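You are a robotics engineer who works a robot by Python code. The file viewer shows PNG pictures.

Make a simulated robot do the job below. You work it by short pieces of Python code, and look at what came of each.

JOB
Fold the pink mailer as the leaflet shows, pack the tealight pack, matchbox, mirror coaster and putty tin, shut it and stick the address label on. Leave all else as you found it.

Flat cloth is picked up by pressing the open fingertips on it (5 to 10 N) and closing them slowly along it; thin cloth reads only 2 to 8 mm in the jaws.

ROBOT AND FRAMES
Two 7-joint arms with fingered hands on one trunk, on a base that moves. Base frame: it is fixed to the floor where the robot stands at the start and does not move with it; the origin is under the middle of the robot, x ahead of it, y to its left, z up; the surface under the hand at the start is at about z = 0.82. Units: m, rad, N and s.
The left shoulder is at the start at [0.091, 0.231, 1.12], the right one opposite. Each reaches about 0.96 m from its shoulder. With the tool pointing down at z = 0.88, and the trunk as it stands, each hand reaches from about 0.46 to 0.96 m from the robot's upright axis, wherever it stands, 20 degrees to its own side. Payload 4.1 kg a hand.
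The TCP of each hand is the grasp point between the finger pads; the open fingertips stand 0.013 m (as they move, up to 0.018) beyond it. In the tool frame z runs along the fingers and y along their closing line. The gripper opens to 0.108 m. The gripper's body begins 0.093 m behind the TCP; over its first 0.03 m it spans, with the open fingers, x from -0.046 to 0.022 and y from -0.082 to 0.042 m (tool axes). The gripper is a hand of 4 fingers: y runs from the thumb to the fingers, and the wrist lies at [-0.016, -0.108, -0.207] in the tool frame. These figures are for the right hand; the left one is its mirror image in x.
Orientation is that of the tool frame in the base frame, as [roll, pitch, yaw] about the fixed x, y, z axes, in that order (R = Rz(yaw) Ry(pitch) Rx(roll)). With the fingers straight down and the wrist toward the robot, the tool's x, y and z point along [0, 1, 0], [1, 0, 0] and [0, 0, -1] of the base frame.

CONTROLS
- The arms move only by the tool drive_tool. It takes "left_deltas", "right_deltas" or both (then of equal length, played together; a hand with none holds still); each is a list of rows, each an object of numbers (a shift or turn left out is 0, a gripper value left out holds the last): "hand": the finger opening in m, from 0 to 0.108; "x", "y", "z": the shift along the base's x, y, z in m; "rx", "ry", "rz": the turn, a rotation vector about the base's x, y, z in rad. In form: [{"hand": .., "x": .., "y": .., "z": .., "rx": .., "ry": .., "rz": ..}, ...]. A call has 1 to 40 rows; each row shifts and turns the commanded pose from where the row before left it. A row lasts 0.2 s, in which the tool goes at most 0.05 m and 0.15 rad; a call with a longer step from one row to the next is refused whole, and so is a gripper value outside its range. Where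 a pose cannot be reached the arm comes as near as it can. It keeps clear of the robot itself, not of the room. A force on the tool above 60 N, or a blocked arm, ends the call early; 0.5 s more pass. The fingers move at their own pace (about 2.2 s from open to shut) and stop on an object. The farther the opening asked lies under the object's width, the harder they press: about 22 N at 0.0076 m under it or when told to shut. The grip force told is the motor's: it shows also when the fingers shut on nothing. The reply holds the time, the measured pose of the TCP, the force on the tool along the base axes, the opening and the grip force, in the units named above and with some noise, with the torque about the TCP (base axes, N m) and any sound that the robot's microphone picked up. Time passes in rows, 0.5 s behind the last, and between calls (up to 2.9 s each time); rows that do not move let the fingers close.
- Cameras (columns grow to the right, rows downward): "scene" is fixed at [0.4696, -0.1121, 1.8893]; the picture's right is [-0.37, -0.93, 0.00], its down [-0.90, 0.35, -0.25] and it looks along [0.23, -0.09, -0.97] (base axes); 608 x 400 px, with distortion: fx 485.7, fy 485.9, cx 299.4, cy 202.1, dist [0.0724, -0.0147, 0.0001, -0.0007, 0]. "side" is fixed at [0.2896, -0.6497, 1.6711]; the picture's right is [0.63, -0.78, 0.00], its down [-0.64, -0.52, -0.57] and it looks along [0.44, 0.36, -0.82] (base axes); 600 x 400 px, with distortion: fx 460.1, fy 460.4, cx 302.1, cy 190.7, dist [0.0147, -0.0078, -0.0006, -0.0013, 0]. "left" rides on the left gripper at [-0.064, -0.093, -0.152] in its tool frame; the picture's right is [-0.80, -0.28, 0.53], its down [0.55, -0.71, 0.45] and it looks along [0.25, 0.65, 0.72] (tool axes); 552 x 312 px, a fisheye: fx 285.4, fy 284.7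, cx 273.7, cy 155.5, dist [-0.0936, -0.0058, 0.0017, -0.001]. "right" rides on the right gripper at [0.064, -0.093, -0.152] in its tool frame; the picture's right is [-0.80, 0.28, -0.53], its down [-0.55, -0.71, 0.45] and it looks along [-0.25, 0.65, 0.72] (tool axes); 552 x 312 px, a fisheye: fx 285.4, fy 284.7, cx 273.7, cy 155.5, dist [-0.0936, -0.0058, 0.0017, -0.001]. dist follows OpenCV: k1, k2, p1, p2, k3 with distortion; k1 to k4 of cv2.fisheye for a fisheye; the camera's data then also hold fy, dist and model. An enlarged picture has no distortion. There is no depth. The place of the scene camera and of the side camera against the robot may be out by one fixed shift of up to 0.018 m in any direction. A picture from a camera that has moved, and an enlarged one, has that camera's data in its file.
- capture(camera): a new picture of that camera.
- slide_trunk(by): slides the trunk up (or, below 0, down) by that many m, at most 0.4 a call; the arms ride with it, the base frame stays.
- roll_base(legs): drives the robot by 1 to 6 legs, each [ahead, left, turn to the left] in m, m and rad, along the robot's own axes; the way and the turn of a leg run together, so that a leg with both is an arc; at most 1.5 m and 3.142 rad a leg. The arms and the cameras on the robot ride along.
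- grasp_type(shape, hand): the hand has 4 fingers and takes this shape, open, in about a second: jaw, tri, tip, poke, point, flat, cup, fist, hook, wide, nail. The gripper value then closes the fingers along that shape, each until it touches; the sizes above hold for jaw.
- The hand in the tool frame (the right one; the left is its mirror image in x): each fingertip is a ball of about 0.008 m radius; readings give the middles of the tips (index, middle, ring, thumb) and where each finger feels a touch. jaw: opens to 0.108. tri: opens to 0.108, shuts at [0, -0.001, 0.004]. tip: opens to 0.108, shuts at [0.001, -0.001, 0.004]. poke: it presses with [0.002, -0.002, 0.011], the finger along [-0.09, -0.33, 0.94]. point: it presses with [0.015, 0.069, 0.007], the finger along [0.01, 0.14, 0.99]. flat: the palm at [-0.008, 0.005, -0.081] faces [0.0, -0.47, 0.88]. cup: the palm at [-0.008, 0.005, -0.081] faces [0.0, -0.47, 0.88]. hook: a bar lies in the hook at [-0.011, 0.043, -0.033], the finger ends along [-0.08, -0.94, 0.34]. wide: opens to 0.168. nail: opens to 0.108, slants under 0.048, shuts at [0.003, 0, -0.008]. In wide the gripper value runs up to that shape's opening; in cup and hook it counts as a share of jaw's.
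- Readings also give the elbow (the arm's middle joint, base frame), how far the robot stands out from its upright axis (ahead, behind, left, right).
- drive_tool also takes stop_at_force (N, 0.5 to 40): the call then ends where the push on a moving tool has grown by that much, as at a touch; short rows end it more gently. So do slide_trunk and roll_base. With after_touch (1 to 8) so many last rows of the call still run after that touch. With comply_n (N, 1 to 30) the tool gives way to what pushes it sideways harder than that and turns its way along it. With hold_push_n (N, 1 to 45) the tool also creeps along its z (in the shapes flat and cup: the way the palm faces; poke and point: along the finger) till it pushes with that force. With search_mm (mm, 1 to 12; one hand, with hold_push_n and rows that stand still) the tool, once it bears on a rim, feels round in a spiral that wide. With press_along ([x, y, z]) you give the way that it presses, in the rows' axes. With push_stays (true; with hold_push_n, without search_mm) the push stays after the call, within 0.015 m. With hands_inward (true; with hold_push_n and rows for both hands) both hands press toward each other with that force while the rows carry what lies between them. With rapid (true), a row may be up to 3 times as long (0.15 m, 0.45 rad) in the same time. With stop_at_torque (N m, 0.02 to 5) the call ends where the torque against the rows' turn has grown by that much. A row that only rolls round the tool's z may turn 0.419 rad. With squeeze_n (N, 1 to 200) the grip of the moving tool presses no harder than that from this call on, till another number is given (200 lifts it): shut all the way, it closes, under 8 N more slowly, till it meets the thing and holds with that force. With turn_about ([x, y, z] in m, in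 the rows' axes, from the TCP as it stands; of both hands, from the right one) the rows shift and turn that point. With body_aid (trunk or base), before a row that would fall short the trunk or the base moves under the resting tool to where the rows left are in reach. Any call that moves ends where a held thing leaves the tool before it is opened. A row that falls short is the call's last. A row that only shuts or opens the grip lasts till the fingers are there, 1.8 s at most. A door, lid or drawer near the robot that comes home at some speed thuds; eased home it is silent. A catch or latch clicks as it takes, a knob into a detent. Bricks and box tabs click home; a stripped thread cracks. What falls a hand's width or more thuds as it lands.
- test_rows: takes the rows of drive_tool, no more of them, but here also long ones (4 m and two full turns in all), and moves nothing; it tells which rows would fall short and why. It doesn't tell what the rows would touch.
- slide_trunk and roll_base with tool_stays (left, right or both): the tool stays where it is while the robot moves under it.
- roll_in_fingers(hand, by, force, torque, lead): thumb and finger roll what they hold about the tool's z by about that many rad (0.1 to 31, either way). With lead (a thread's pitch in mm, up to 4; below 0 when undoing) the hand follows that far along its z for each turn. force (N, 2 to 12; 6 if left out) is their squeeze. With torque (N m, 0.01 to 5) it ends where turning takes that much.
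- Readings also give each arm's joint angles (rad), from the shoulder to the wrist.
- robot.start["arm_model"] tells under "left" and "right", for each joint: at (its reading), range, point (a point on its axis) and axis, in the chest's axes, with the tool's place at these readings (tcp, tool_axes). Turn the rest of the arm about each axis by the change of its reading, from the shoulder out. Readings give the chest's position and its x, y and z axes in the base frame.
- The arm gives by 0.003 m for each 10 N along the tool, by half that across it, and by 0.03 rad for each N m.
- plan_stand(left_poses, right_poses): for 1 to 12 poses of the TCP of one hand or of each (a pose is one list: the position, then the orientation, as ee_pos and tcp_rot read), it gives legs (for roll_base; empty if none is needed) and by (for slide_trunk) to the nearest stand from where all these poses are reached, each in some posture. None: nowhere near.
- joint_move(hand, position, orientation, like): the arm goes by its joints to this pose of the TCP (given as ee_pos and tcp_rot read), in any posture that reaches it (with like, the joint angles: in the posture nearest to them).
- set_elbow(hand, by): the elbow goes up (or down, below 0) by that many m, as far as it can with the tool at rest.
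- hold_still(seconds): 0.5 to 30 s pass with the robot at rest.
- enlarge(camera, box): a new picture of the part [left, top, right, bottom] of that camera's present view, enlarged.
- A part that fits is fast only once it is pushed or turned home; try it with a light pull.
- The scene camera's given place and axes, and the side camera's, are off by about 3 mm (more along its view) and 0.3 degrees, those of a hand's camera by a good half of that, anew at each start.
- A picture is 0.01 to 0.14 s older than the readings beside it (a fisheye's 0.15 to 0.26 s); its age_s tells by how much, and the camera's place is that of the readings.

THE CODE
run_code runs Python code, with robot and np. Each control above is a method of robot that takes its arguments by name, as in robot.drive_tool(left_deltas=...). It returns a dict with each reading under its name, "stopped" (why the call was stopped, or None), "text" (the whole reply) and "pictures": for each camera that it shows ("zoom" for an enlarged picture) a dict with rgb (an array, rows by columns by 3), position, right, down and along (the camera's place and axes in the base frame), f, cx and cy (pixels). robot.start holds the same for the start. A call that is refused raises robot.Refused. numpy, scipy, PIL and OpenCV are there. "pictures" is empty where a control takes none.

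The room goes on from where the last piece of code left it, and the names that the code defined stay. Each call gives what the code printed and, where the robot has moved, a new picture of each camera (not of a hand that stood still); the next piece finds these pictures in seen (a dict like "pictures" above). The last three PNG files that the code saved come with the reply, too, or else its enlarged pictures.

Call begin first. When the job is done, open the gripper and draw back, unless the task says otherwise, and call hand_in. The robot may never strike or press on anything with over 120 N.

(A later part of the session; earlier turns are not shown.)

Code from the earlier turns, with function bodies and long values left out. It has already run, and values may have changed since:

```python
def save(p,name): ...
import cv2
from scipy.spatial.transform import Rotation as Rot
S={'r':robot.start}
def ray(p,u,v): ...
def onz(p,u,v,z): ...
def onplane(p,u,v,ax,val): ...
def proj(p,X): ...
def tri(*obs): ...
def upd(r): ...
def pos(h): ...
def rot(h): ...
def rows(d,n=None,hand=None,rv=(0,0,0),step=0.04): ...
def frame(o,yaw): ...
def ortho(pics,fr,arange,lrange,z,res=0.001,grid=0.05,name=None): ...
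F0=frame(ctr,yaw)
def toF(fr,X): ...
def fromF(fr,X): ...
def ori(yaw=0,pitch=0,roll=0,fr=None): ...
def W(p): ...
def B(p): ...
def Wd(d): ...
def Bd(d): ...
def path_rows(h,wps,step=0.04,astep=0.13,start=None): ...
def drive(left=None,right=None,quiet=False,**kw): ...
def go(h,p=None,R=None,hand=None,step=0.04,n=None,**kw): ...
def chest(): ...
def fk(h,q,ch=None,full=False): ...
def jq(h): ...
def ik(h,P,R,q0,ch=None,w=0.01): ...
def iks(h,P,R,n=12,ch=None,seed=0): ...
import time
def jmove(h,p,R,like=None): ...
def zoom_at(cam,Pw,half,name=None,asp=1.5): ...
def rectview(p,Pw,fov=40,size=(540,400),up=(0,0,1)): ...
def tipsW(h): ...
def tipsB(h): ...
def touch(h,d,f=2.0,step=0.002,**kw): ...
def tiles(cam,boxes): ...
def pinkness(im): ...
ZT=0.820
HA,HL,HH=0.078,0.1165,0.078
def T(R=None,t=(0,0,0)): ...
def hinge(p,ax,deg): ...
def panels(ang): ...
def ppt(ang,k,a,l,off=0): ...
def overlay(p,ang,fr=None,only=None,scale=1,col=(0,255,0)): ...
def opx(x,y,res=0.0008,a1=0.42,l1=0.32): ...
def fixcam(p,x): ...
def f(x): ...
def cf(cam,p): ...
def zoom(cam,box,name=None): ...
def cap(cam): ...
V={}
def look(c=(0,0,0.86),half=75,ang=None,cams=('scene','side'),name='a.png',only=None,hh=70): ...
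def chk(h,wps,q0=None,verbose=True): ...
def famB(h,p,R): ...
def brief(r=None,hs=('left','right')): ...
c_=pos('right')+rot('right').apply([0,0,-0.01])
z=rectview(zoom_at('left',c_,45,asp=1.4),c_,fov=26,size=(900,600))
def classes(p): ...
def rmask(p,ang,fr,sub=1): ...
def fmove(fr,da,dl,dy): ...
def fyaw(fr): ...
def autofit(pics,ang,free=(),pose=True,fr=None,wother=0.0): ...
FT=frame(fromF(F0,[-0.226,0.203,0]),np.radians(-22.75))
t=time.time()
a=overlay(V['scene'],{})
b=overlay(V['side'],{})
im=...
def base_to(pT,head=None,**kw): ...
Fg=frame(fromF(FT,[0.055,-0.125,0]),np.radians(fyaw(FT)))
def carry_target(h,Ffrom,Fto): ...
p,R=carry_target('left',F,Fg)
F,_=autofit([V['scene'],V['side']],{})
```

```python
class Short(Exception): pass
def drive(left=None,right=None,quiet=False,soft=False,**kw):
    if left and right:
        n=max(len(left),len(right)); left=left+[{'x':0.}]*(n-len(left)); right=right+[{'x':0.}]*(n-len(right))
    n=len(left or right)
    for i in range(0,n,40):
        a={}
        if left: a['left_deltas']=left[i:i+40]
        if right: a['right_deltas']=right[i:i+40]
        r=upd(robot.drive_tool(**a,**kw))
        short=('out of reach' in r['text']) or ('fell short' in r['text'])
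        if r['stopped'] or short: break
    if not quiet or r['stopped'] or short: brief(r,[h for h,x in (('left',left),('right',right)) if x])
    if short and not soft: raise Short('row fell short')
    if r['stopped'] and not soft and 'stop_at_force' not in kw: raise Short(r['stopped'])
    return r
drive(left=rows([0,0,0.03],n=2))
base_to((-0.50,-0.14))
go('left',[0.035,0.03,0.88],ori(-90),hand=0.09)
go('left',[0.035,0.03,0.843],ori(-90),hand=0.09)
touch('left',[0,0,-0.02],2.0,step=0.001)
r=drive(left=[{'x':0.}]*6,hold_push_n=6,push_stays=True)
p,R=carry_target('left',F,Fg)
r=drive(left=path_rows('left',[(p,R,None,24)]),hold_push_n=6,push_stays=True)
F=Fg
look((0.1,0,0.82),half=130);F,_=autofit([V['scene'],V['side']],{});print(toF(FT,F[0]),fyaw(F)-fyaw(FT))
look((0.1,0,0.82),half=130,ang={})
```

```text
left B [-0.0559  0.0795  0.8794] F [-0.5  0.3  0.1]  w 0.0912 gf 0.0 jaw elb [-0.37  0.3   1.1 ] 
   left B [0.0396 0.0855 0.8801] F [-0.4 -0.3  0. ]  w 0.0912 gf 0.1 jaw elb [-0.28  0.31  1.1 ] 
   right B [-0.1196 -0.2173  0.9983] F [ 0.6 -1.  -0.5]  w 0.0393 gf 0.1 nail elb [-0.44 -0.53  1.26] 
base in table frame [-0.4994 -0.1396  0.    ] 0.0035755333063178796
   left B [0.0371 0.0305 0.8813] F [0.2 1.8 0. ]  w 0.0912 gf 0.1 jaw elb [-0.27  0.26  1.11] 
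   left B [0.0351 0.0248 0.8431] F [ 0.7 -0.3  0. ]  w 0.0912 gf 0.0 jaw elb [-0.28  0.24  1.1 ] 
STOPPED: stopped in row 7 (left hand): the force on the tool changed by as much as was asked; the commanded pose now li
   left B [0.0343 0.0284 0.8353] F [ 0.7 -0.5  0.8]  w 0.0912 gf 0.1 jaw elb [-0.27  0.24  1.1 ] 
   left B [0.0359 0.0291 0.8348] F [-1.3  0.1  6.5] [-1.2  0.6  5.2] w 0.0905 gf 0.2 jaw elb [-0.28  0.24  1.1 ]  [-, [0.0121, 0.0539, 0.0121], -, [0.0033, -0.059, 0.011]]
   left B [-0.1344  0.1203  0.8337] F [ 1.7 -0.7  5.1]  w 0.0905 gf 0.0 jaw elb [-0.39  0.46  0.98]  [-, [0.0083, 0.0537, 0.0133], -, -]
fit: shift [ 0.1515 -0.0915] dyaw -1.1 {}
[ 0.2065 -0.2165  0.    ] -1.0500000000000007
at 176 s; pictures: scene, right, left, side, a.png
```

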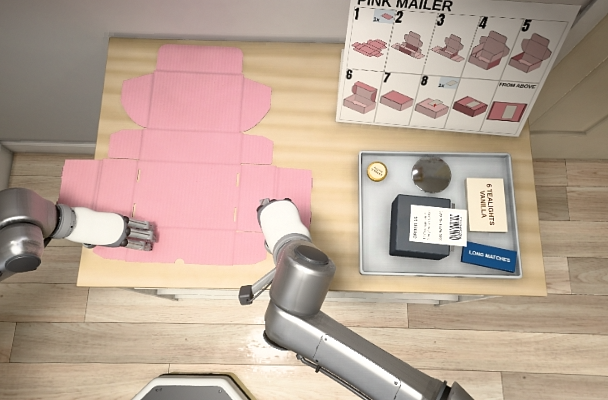

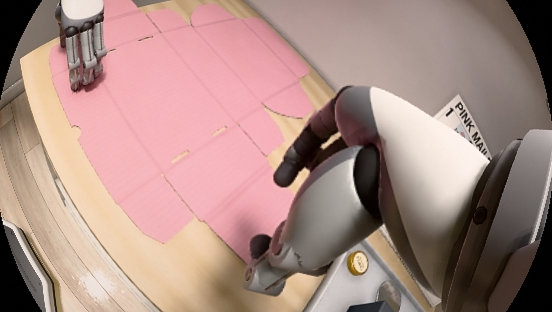

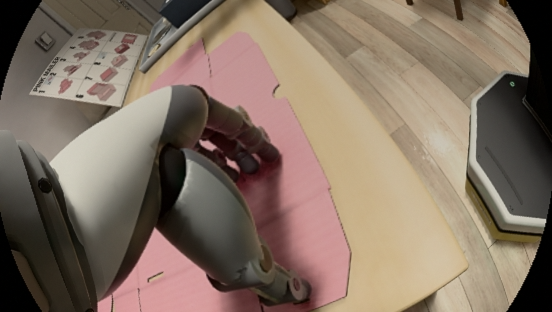

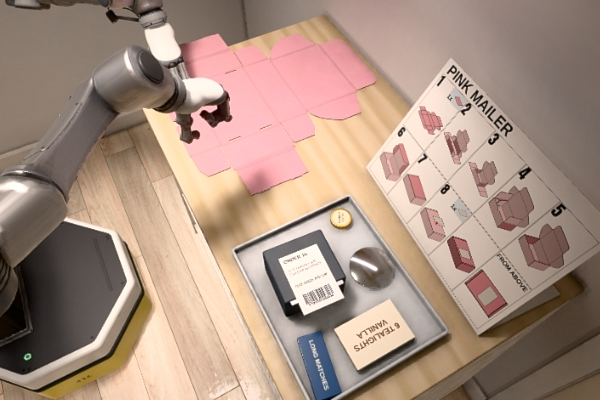

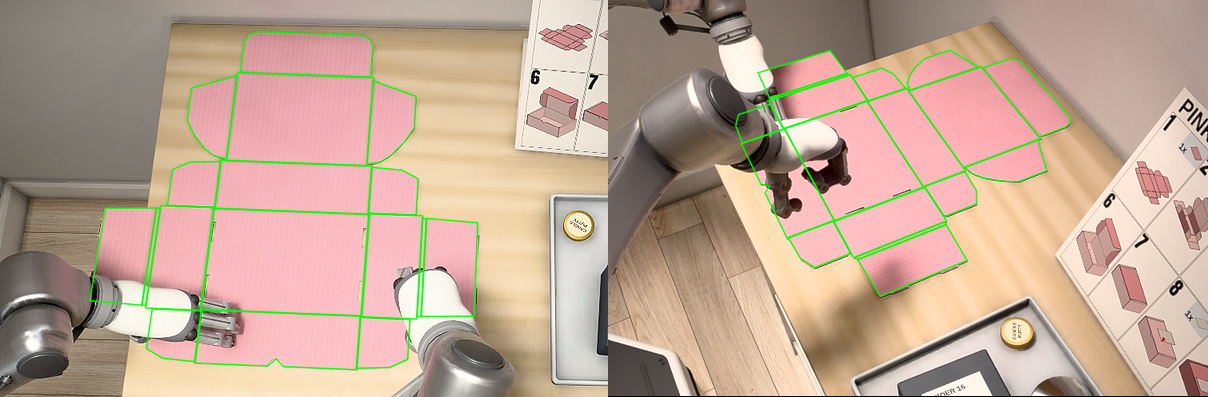

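```python
drive(left=rows([0,0,0.08],n=4))
upd(robot.grasp_type(shape='poke',hand='left'));upd(robot.grasp_type(shape='poke',hand='right'));upd(robot.hold_still(seconds=0.8))
def tipoff(h,i=0): return np.array(S['r'][h+'_fingertips'][i])
def tcp_for(h,ptB,R,off=None):
    off=tipoff(h) if off is None else off
    return W(ptB)-R.apply(off)
def tgo(h,ptB,R=None,off=None,step=0.04,n=None,hand=None,**kw):
    R=R or rot(h)
    return drive(**{h:path_rows(h,[(tcp_for(h,ptB,R,off),R,hand,n)],step=step)},**kw)
tgo('left',[0.10,0.25,0.90],ori(-20));tgo('right',[0.097,-0.206,0.90],ori(20))
tgo('left',[0.095,0.25,0.823],ori(-20),step=0.02);tgo('right',[0.095,-0.204,0.842],ori(20),step=0.02)
touch('right',[0,0,-0.02],2.5,step=0.001)
print(tipsB('left')[0],tipsB('right')[0],jq('left'),jq('right'))
look((0.1,0,0.82),half=100,cams=('scene','left','right'),hh=60)
```

```text
left B [-0.1202  0.12    0.9112] F [ 0.7 -0.4 -0.2]  w 0.0904 gf 0.1 jaw elb [-0.34  0.47  1.02] 
   left B [0.0991 0.2502 0.9025] F [-0.8  0.2  1.1]  w 0.0 gf 0.1 poke elb [-0.31  0.43  1.03] 
   right B [ 0.0965 -0.2089  0.9024] F [-0.5 -0.3  0.8]  w 0.0003 gf 0.2 poke elb [-0.31 -0.4   1.18] 
   left B [0.0953 0.2554 0.8277] F [ 0.2  1.4 -1.1]  w 0.0 gf 0.1 poke elb [-0.33  0.43  1.  ] 
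   right B [ 0.0942 -0.2075  0.8478] F [-0.3  0.1  0.1]  w 0.0003 gf 0.2 poke elb [-0.31 -0.4   1.15] 
STOPPED: stopped in row 20 (right hand): the force on the tool changed by as much as was asked; the commanded pose now 
   right B [ 0.0949 -0.2058  0.8319] F [-0.6 -0.4  0.9]  w 0.0003 gf 0.1 poke elb [-0.31 -0.39  1.14]  [[0.0059, 0.0034, 0.0107], -, -, -]
[0.0961 0.2524 0.8221] [ 0.0935 -0.2035  0.8287] [ 0.86   0.482 -0.672  1.258  0.691 -1.07   0.305] [ 1.117  0.918 -1.384  1.36   1.112 -0.627  0.569]
at 194 s; pictures: scene, right, left, side, a.png
```

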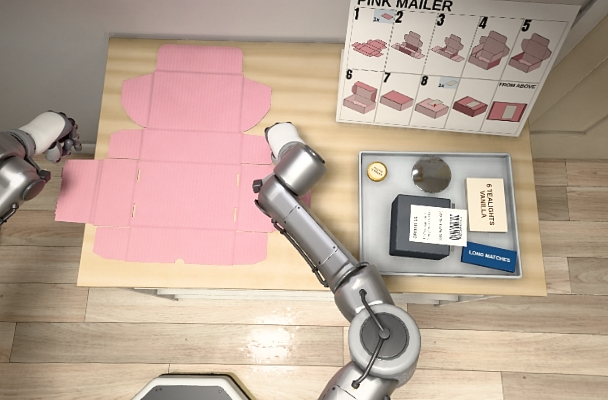

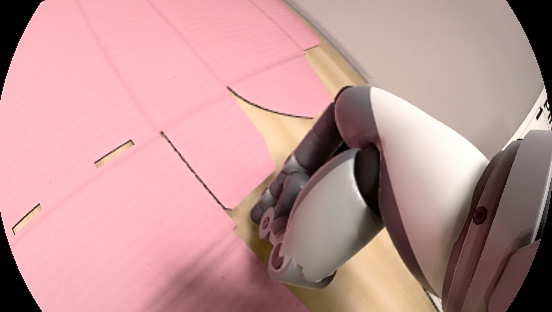

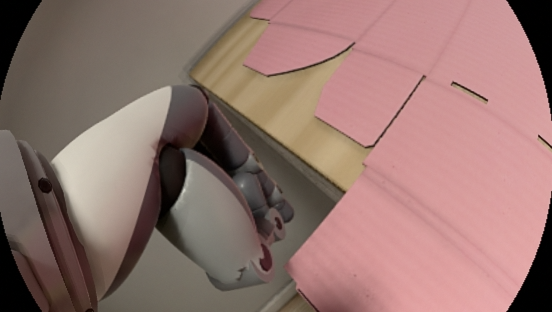

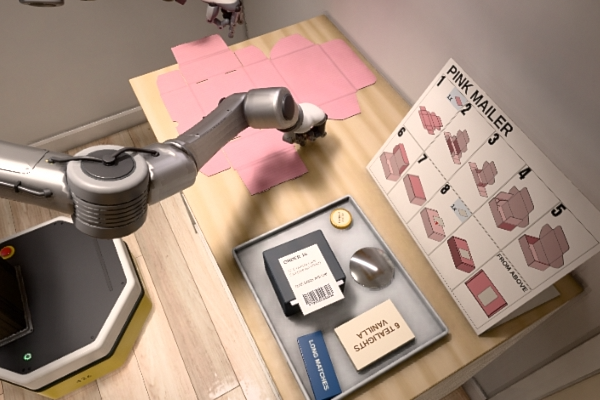

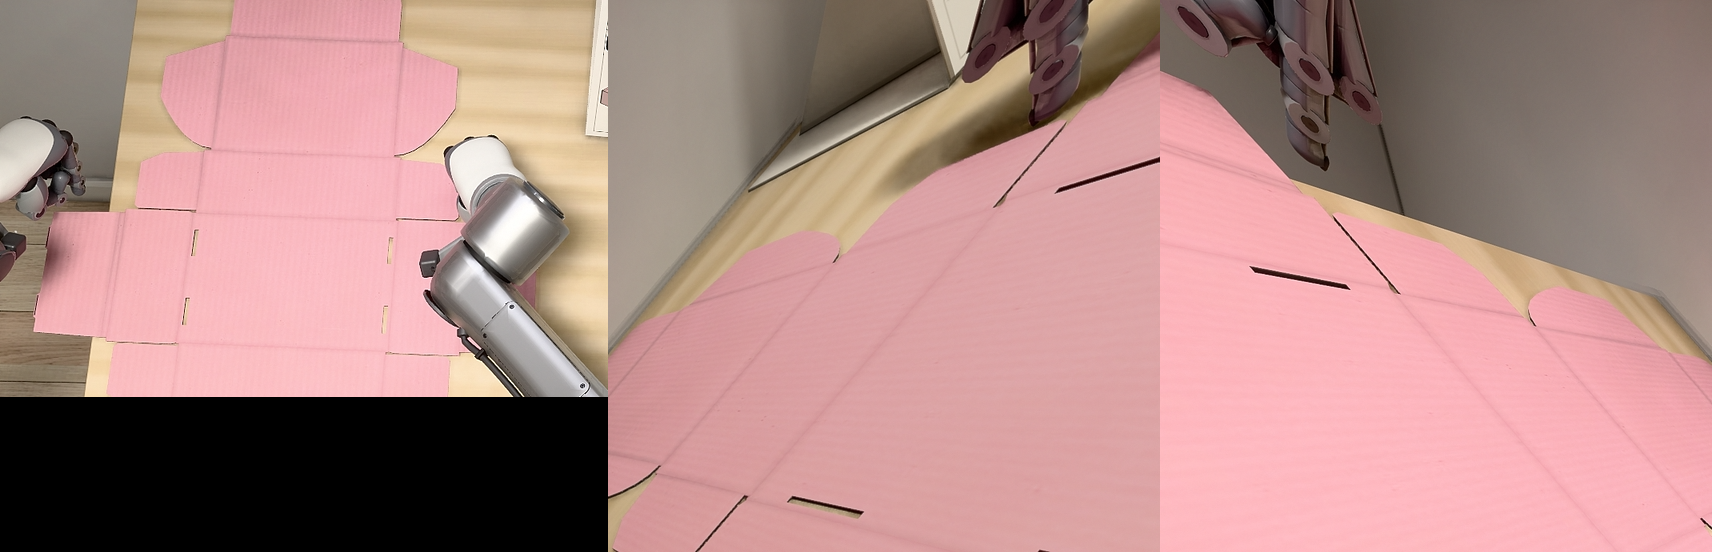

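```python
def pull_to(Fto,n=24):
    pl=fromF(Fto,[0.083,0.25,0.821]);pr=fromF(Fto,[0.085,-0.194,0.8275])
    return drive(left=rows(pl-tipsW('left')[0],n=n),right=rows(pr-tipsW('right')[0],n=n))
Fm=frame(fromF(FT,[0.13,-0.175,0]),np.radians(fyaw(FT)))
pull_to(Fm)
F=Fm
look((0.1,0,0.82),half=130);F,_=autofit([V['scene'],V['side']],{});print(toF(FT,F[0]),fyaw(F)-fyaw(FT))
look((0.1,0,0.82),half=130,ang={})
```

```text
left B [0.0004 0.2937 0.8279] F [-1.1 -0.6 -0.3]  w 0.0 gf 0.1 poke elb [-0.4   0.5   0.97] 
   right B [ 0.0118 -0.1549  0.8322] F [-0.1 -0.2  6.4]  w 0.0003 gf 0.1 poke elb [-0.35 -0.42  1.12]  [[0.0036, 0.0012, 0.0107], -, -, -]
fit: shift [ 0.005  -0.0005] dyaw 0.2 {}
[ 0.135  -0.1755  0.    ] 0.17499999999999716
at 200 s; pictures: scene, right, left, side, a.png
```

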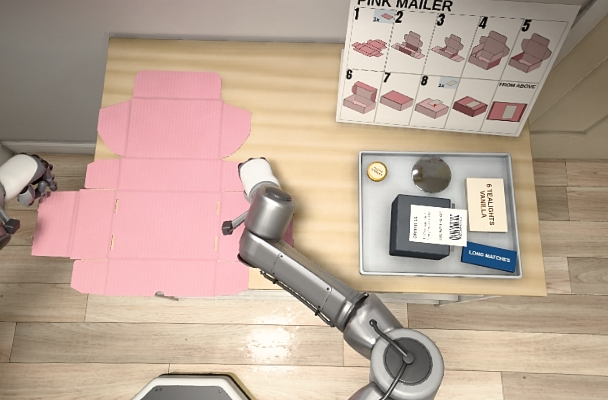

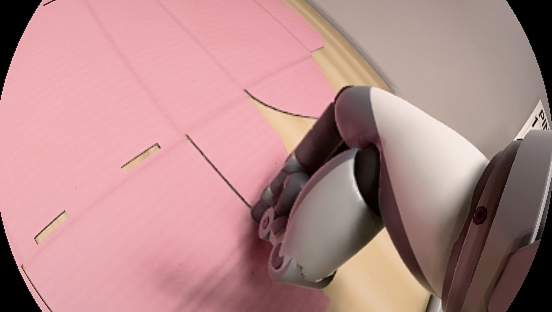

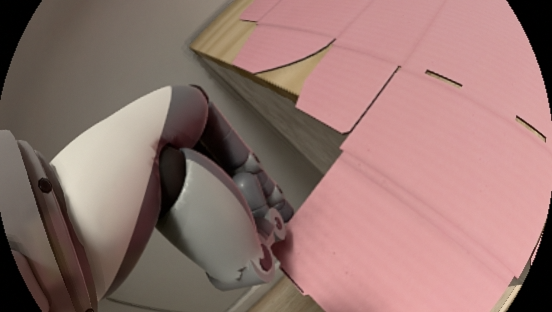

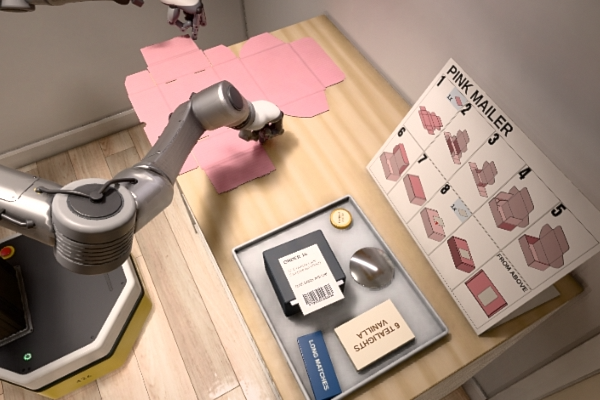

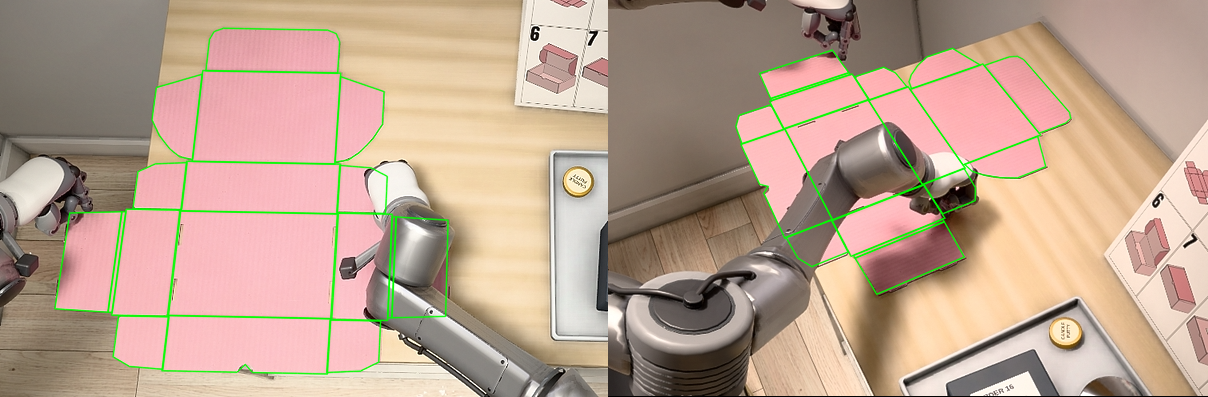

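```python
Fm=frame(fromF(FT,[0.052,-0.125,0]),np.radians(fyaw(FT)))
pull_to(Fm)
F=Fm
drive(left=rows(Wd([0.012,0,0]),n=2)+rows([0,0,0.1],n=4),right=rows(Wd([0.006,-0.006,0.003]),n=2)+rows([0,0,0.1],n=4))
go('right',[0.05,-0.35,0.98]);
base_to((-0.60,-0.125))
look((0.1,0,0.82),half=130);F,_=autofit([V['scene'],V['side']],{});print(toF(FT,F[0]),fyaw(F)-fyaw(FT))
look((0.1,0,0.82),half=130,ang={})
```

```text
left B [0.0025 0.3053 0.8263] F [ 0.  -0.5 -0.4]  w 0.0 gf 0.1 poke elb [-0.39  0.52  0.96] 
   right B [ 0.0016 -0.1467  0.8318] F [2.5 0.1 9.2]  w 0.0003 gf 0.0 poke elb [-0.3  -0.47  1.1 ]  [[0.0036, 0.0003, 0.0087], -, -, -]
   left B [0.0937 0.254  0.9259] F [-0.9  0.4  0.5]  w 0.0 gf 0.0 poke elb [-0.27  0.48  1.  ] 
   right B [ 0.0915 -0.2012  0.9291] F [ 0.3 -0.3 -0.3]  w 0.0003 gf 0.0 poke elb [-0.21 -0.53  1.16] 
   right B [ 0.048  -0.3511  0.9802] F [-0.1 -1.2 -0.1]  w 0.0003 gf 0.0 poke elb [-0.32 -0.6   1.25] 
   left B [-0.0074  0.2665  0.9246] F [-0.4 -0.6  0.2]  w 0.0 gf 0.0 poke elb [-0.37  0.5   1.01] 
   right B [-0.0518 -0.3375  0.9796] F [-0.3  0.5  0. ]  w 0.0003 gf 0.1 poke elb [-0.42 -0.59  1.24] 
base in table frame [-0.6045 -0.1257  0.    ] 0.4046459898978938
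fit: shift [ 0.0025 -0.005 ] dyaw -0.7 {}
[ 0.0545 -0.13    0.    ] -0.7000000000000028
at 211 s; pictures: scene, right, left, side, a.png
```

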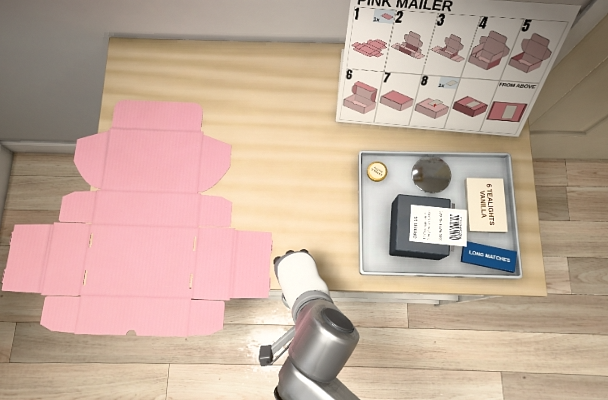

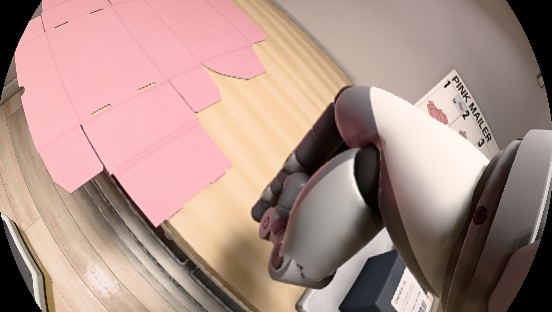

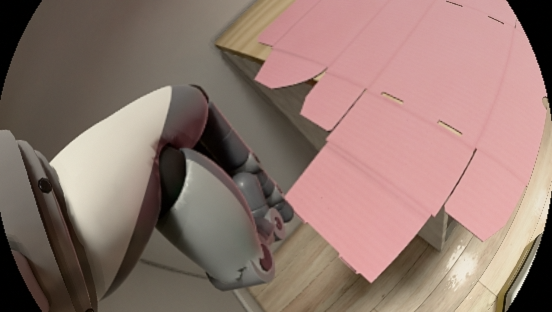

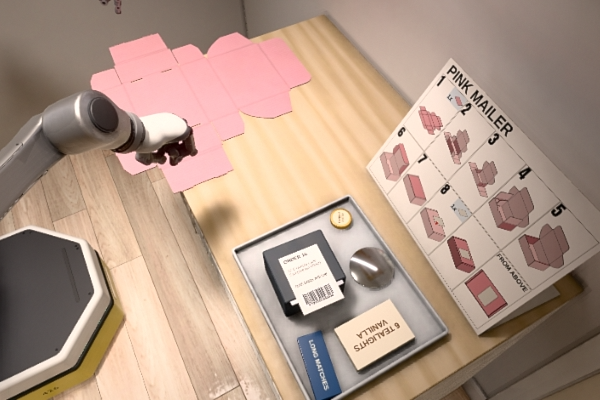

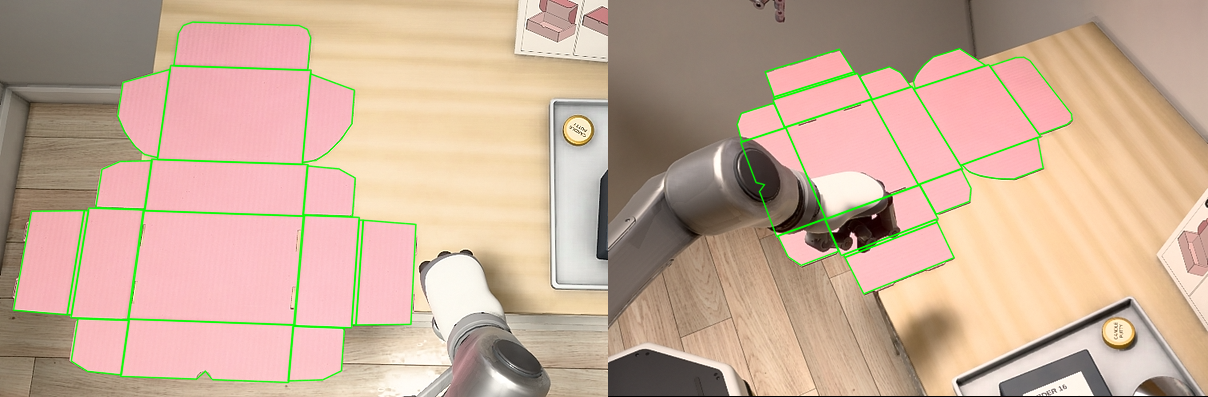

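```python
def hold(h,pB,R,opening=0.07,f=10,z0=0.90,shape=None):
    if shape: upd(robot.grasp_type(shape=shape,hand=h))
    go(h,[pB[0],pB[1],z0],R,hand=opening,quiet=True)
    go(h,[pB[0],pB[1],0.843],R,hand=opening,quiet=True,step=0.025)
    touch(h,[0,0,-0.02],2.0,step=0.001,quiet=True)
    return drive(**{h:[{'x':0.}]*6},hold_push_n=f,push_stays=True)
go('left',[0.0,0.22,0.95],ori(-40))
hold('left',(0.02,0.05),ori(-90),0.07,10,0.93,'jaw')
upd(robot.grasp_type(shape='nail',hand='right'));drive(right=[{'hand':0.045}]*4,quiet=True)
TH=tipoff('right',3);print(TH,tipoff('right',0))
chk('right',[(B(tcp_for('right',p,R,TH)),R) for p,R in [([-0.185,-0.06,0.805],ori(25,30)),([-0.142,-0.06,0.805],ori(25,30)),([-0.09,-0.06,0.885],ori(20,10)),([-0.045,-0.06,0.877],ori(20,0))]]);
```

```text
left B [-0.0008  0.2208  0.951 ] F [-0.6  1.1  0.8]  w 0.0 gf 0.1 poke elb [-0.34  0.48  1.03] 
STOPPED: stopped in row 12 (left hand): the force on the tool changed by as much as was asked; the commanded pose now l
   left B [0.0235 0.0515 0.8363] F [1.2 0.5 1.3]  w 0.0697 gf 0.0 jaw elb [-0.26  0.34  1.02]  [-, [0.0136, 0.0436, 0.0128], -, -]
   left B [0.0232 0.0512 0.8346] F [-1.9  0.5  9.8] [-0.2  0.   7.6] w 0.0697 gf 0.0 jaw elb [-0.25  0.34  1.02]  [[-0.0129, 0.0461, 0.0134], [0.012, 0.0419, 0.0131], -, [0.0005, -0.0489, 0.0118]]
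[-0.0016 -0.0311 -0.0089] [-0.0003  0.03   -0.008 ]
right [-0.1572 -0.0453  0.8128] q [ 0.18  0.6  -1.03  2.14 -0.5  -0.91  1.07] err 0.000 margin 0.37 elbow [-0.49 -0.43  0.88]
right [-0.1142 -0.0453  0.8128] q [ 0.25  0.58 -0.99  2.06 -0.41 -0.87  1.05] err 0.000 margin 0.45 elbow [-0.47 -0.42  0.88]
right [-0.0603 -0.0475  0.8816] q [ 0.87  0.76 -1.24  2.13  0.27 -1.26  1.29] err 0.000 margin 0.38 elbow [-0.28 -0.44  1.04]
right [-0.0163 -0.0479  0.8681] q [ 1.06  0.75 -1.33  1.94  0.59 -1.17  1.24] err 0.000 margin 0.57 elbow [-0.25 -0.41  1.09]
at 225 s; pictures: scene, right, left, side
```

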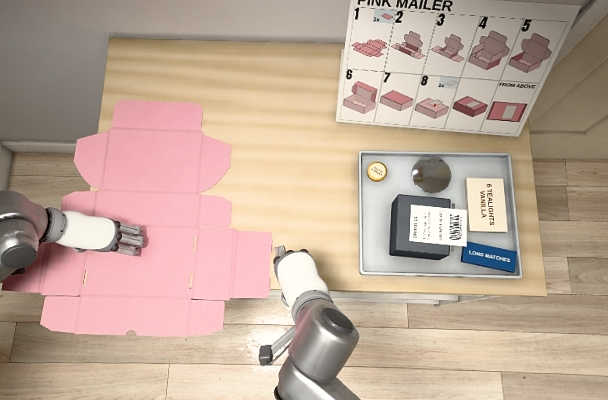

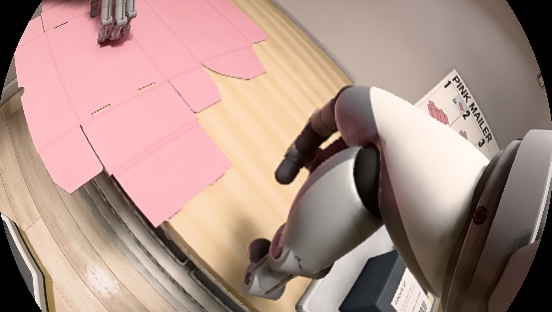

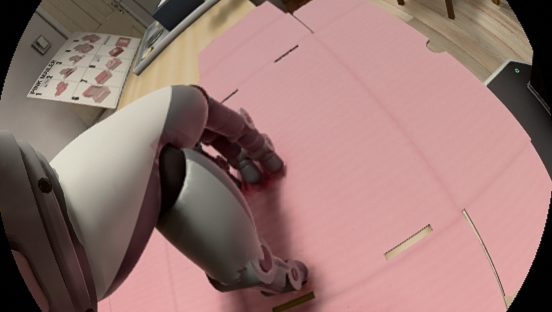

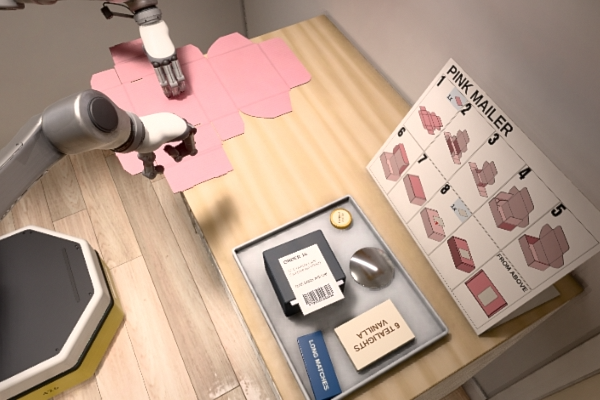

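```python
tgo('right',[-0.19,-0.065,0.90],ori(20,30),off=TH,quiet=True)
tgo('right',[-0.185,-0.065,0.806],ori(20,30),off=TH,step=0.02,quiet=True)
tgo('right',[-0.144,-0.065,0.806],ori(20,30),off=TH,step=0.01)
print(tipsB('right'))
def mf(h,t=1.2):
    r=upd(robot.hold_still(seconds=t));return Bd(r[h+'_mean force']).round(2)
print('zero',mf('right'))
def tpath(h,pts,Rs,off,step=0.012,astep=0.08):
    return path_rows(h,[(tcp_for(h,p,R,off),R) for p,R in zip(pts,Rs)],step=step,astep=astep)
def front_pt(th,r=0.066,l=-0.065): return ppt({'front':th},'front',-HA-r,l,-0.010)
for th in (5,10,20,30):
    drive(right=tpath('right',[front_pt(th)],[ori(20,30)],TH,step=0.005),quiet=True);print(th,mf('right'),tipsB('right')[3],front_pt(th))
look((-0.08,0,0.85),half=70,ang={'front':30})
```

```text
right B [-0.1133 -0.0534  0.8165] F [ 0.2  0.6 -0.2]  w 0.0454 gf 0.0 nail elb [-0.38 -0.46  0.95] 
[[-0.0925 -0.0462  0.8384]
 [-0.1372 -0.0742  0.8588]
 [-0.1375 -0.0924  0.8645]
 [-0.1422 -0.0658  0.8087]]
zero [-0.05 -0.1   0.07]
5 [ 0.45  0.17 -1.08] [-0.1446 -0.0653  0.8153] [-0.1446 -0.065   0.8168]
10 [ 0.59 -0.52 -1.79] [-0.1452 -0.0618  0.8223] [-0.1447 -0.065   0.8226]
20 [-0.54  0.86 -2.99] [-0.1434 -0.068   0.8337] [-0.1434 -0.065   0.8342]
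30 [-2.06 -1.94 -3.9 ] [-0.141  -0.0638  0.8466] [-0.1402 -0.065   0.8453]
at 240 s; pictures: scene, right, left, side, a.png
```

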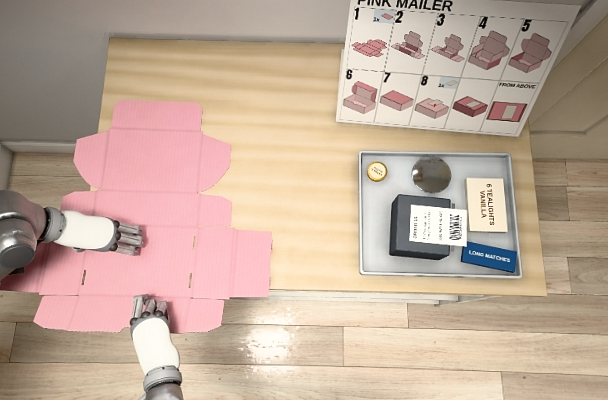

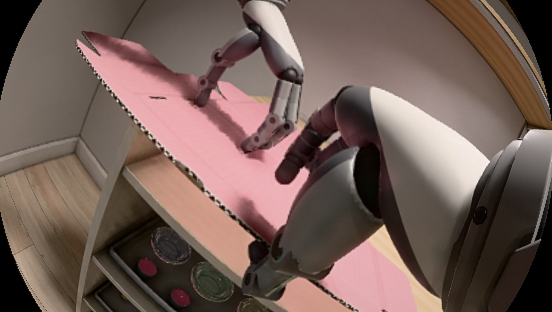

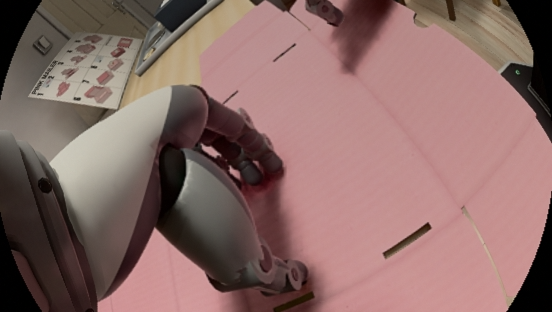

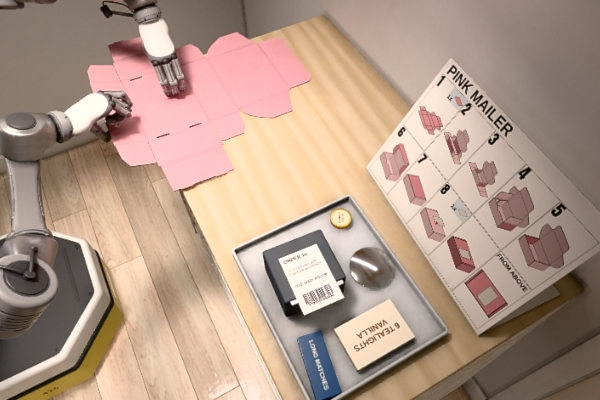

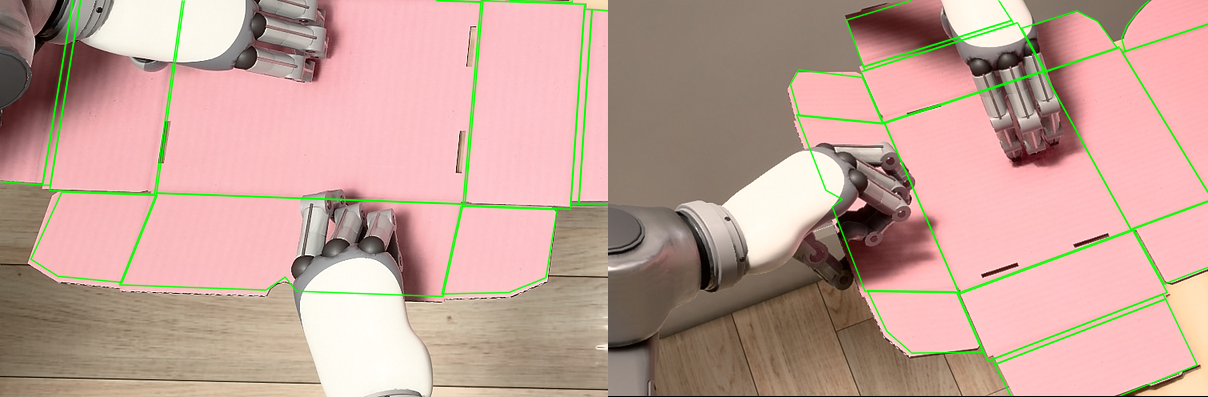

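```python
def pf(th): return ori(20,max(0,30-max(0,th-30)*0.4))
for th in (45,60,75,90):
    drive(right=tpath('right',[front_pt(th-7.5,0.067),front_pt(th,0.067)],[pf(th-7.5),pf(th)],TH,step=0.005),quiet=True);f=mf('right');print(th,f,np.hypot(f[0],f[2]).round(2),tipsB('right')[3],B(pos('left')))
look((-0.08,0,0.85),half=70,ang={'front':90})
for th in (80,70,60,50,40):
    drive(right=tpath('right',[front_pt(th,0.067)],[pf(th)],TH,step=0.005),quiet=True);f=mf('right');print(th,f,np.hypot(f[0],f[2]).round(2),tipsB('right')[3])
    if np.linalg.norm(f)<0.3: break
look((-0.08,0,0.85),half=70,ang={'front':th},name='b.png')
```

```text
45 [-3.49 -2.03 -3.22] 4.75 [-0.1321 -0.0634  0.8607] [0.0241 0.0512 0.841 ]
60 [-3.92 -1.55 -2.32] 4.56 [-0.1208 -0.0649  0.8748] [0.0238 0.0524 0.8393]
75 [-3.23 -1.92 -2.54] 4.11 [-0.1038 -0.0643  0.8849] [0.0238 0.0513 0.838 ]
90 [-3.25 -0.94 -1.97] 3.8 [-0.0886 -0.0637  0.889 ] [0.0231 0.0511 0.835 ]
80 [-1.9  -0.15  0.18] 1.91 [-0.0981 -0.0657  0.8827]
70 [-0.71 -0.02 -0.57] 0.91 [-0.1091 -0.0632  0.8811]
60 [ 0.04  0.03 -0.21] 0.21 [-0.119  -0.0634  0.8744]
at 256 s; pictures: scene, right, left, side, a.png, b.png
```

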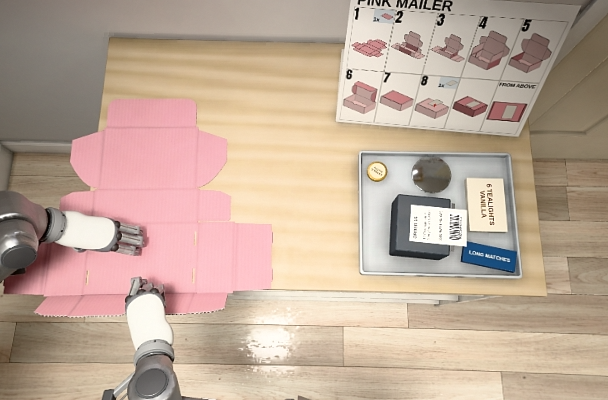

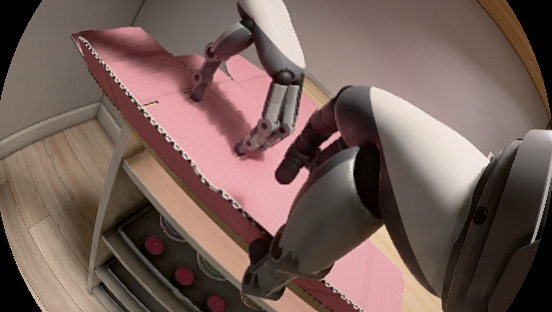

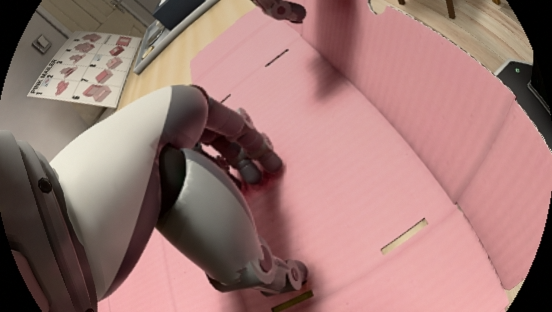

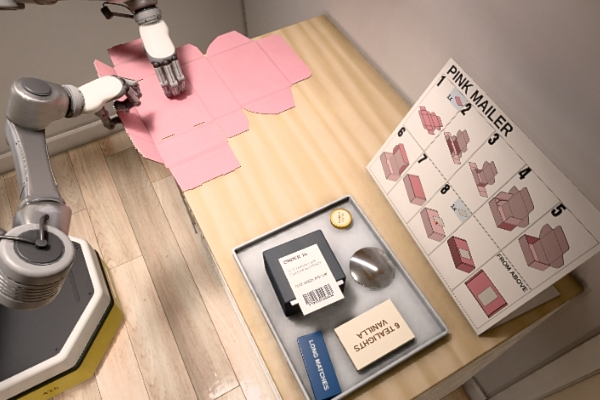

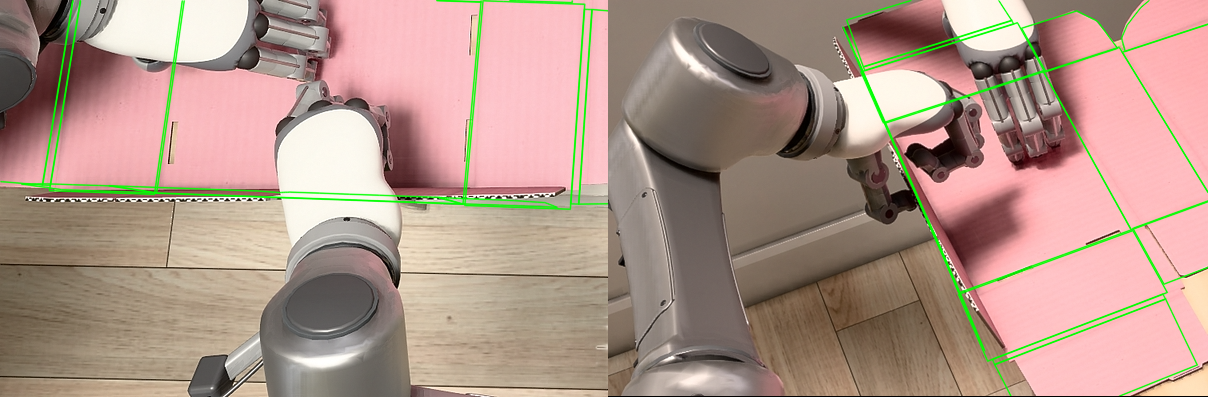

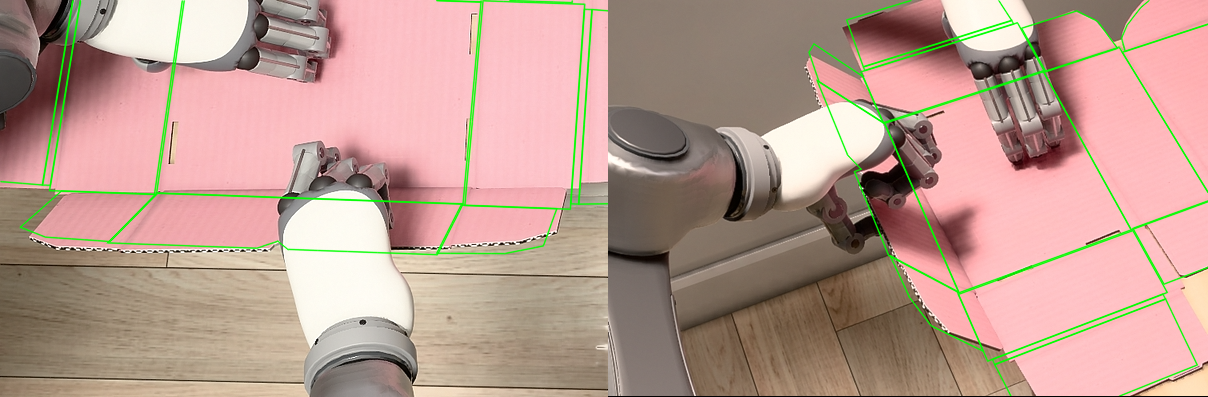

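```python
drive(left=[{'x':0.}]*6,hold_push_n=20,push_stays=True)
look((0.08,0,0.85),half=120)
ANG={'front':58}
F,ANG=autofit([V['scene'],V['side']],ANG,free=['front']);print(toF(FT,F[0]),fyaw(F)-fyaw(FT))
look((0.05,0,0.85),half=100,ang=ANG)
print(tipsB('left'),tipsB('right'))
```

```text
left B [0.023  0.0511 0.8348] F [ 0.8 -0.8 20.3] [ 1.5 -0.7 17.9] w 0.0675 gf 0.1 jaw elb [-0.26  0.34  1.02]  [[-0.0131, 0.0451, 0.0116], [0.0109, 0.0429, 0.0125], -, [0.0009, -0.0471, 0.0122]]
fit: shift [ 0.0065 -0.002 ] dyaw 2.6 {'front': np.float64(54.2)}
[ 0.061  -0.1321  0.    ] 1.9249999999999972
[[0.01   0.0104 0.8308]
 [0.0275 0.0097 0.8314]
 [0.0451 0.0077 0.8354]
 [0.0244 0.0935 0.8325]] [[-0.0738 -0.0379  0.8921]
 [-0.1149 -0.0618  0.9227]
 [-0.1149 -0.0795  0.9298]
 [-0.1287 -0.0556  0.8745]]
at 258 s; pictures: scene, side, a.png
```

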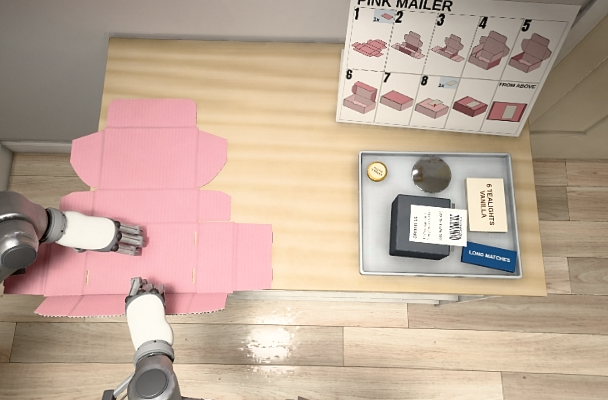

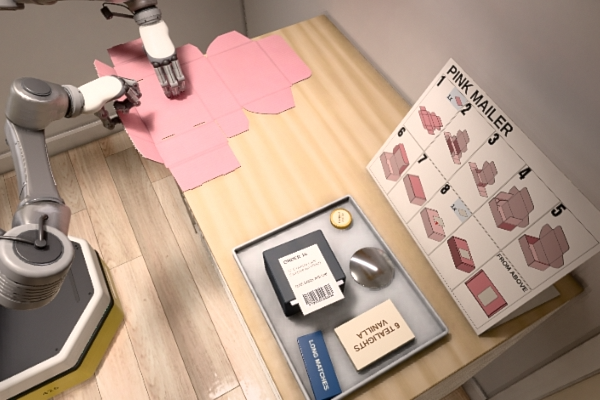

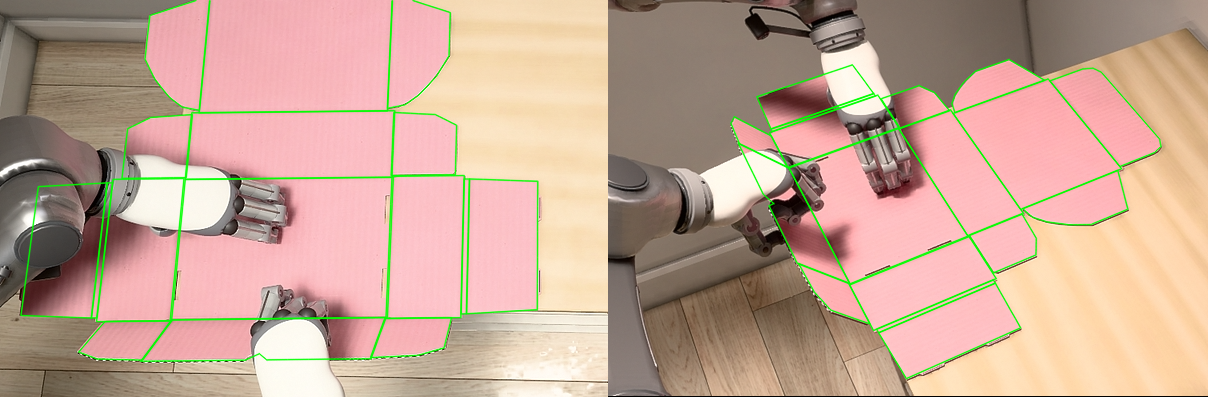

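```python
def pf(th): return ori(max(0,17-max(0,th-55)*0.5),max(0,30-max(0,th-30)*0.4))
def arc(a,b,d=6): return np.linspace(a,b,int(np.ceil(abs(b-a)/d))+1)[1:]
for a,b in ((54,90),(90,105),(105,120)):
    ths=arc(a,b);drive(right=tpath('right',[front_pt(t,0.067,-0.06) for t in ths],[pf(t) for t in ths],TH,step=0.008),quiet=True);f=mf('right');print(b,f,np.hypot(f[0],f[2]).round(2),tipsB('right')[3],front_pt(b,0.067,-0.06),B(pos('left')))
look((-0.05,0,0.85),half=70,ang={'front':120})
ths=arc(120,80);drive(right=tpath('right',[front_pt(t,0.067,-0.06) for t in ths],[pf(120) for t in ths],TH,step=0.008),quiet=True)
drive(right=rows([0,0,0.08],n=4));go('right',[-0.12,-0.33,0.98],ori(20))
look((0.08,0,0.85),half=120)
ANG={'front':90}
F,ANG=autofit([V['scene'],V['side']],ANG,free=['front']);print(toF(FT,F[0]),fyaw(F)-fyaw(FT))
look((0.05,0,0.85),half=100,ang=ANG,name='b.png')
```

```text
90 [-2.74  0.73 -1.26] 3.02 [-0.0894 -0.0594  0.8896] [-0.088 -0.06   0.888] [0.0189 0.0523 0.8348]
105 [-2.61  0.3   0.12] 2.61 [-0.0689 -0.0605  0.8888] [-0.0703 -0.06    0.8883] [0.0189 0.0523 0.8348]
120 [-3.89 -1.    0.67] 3.95 [-0.0528 -0.0596  0.8843] [-0.0532 -0.06    0.884 ] [0.0189 0.0523 0.8348]
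   right B [-0.0685 -0.0592  0.9559] F [-1.  -1.4 -0.4]  w 0.0449 gf 0.1 nail elb [-0.27 -0.39  1.08] 
   right B [-0.1196 -0.3288  0.9771] F [-0.   0.1 -0.2]  w 0.0449 gf 0.1 nail elb [-0.49 -0.58  1.21] 
fit: shift [0. 0.] dyaw 0.0 {'front': np.float64(84.0)}
[ 0.061  -0.1321  0.    ] 1.9249999999999972
at 272 s; pictures: scene, right, side, a.png, b.png
```

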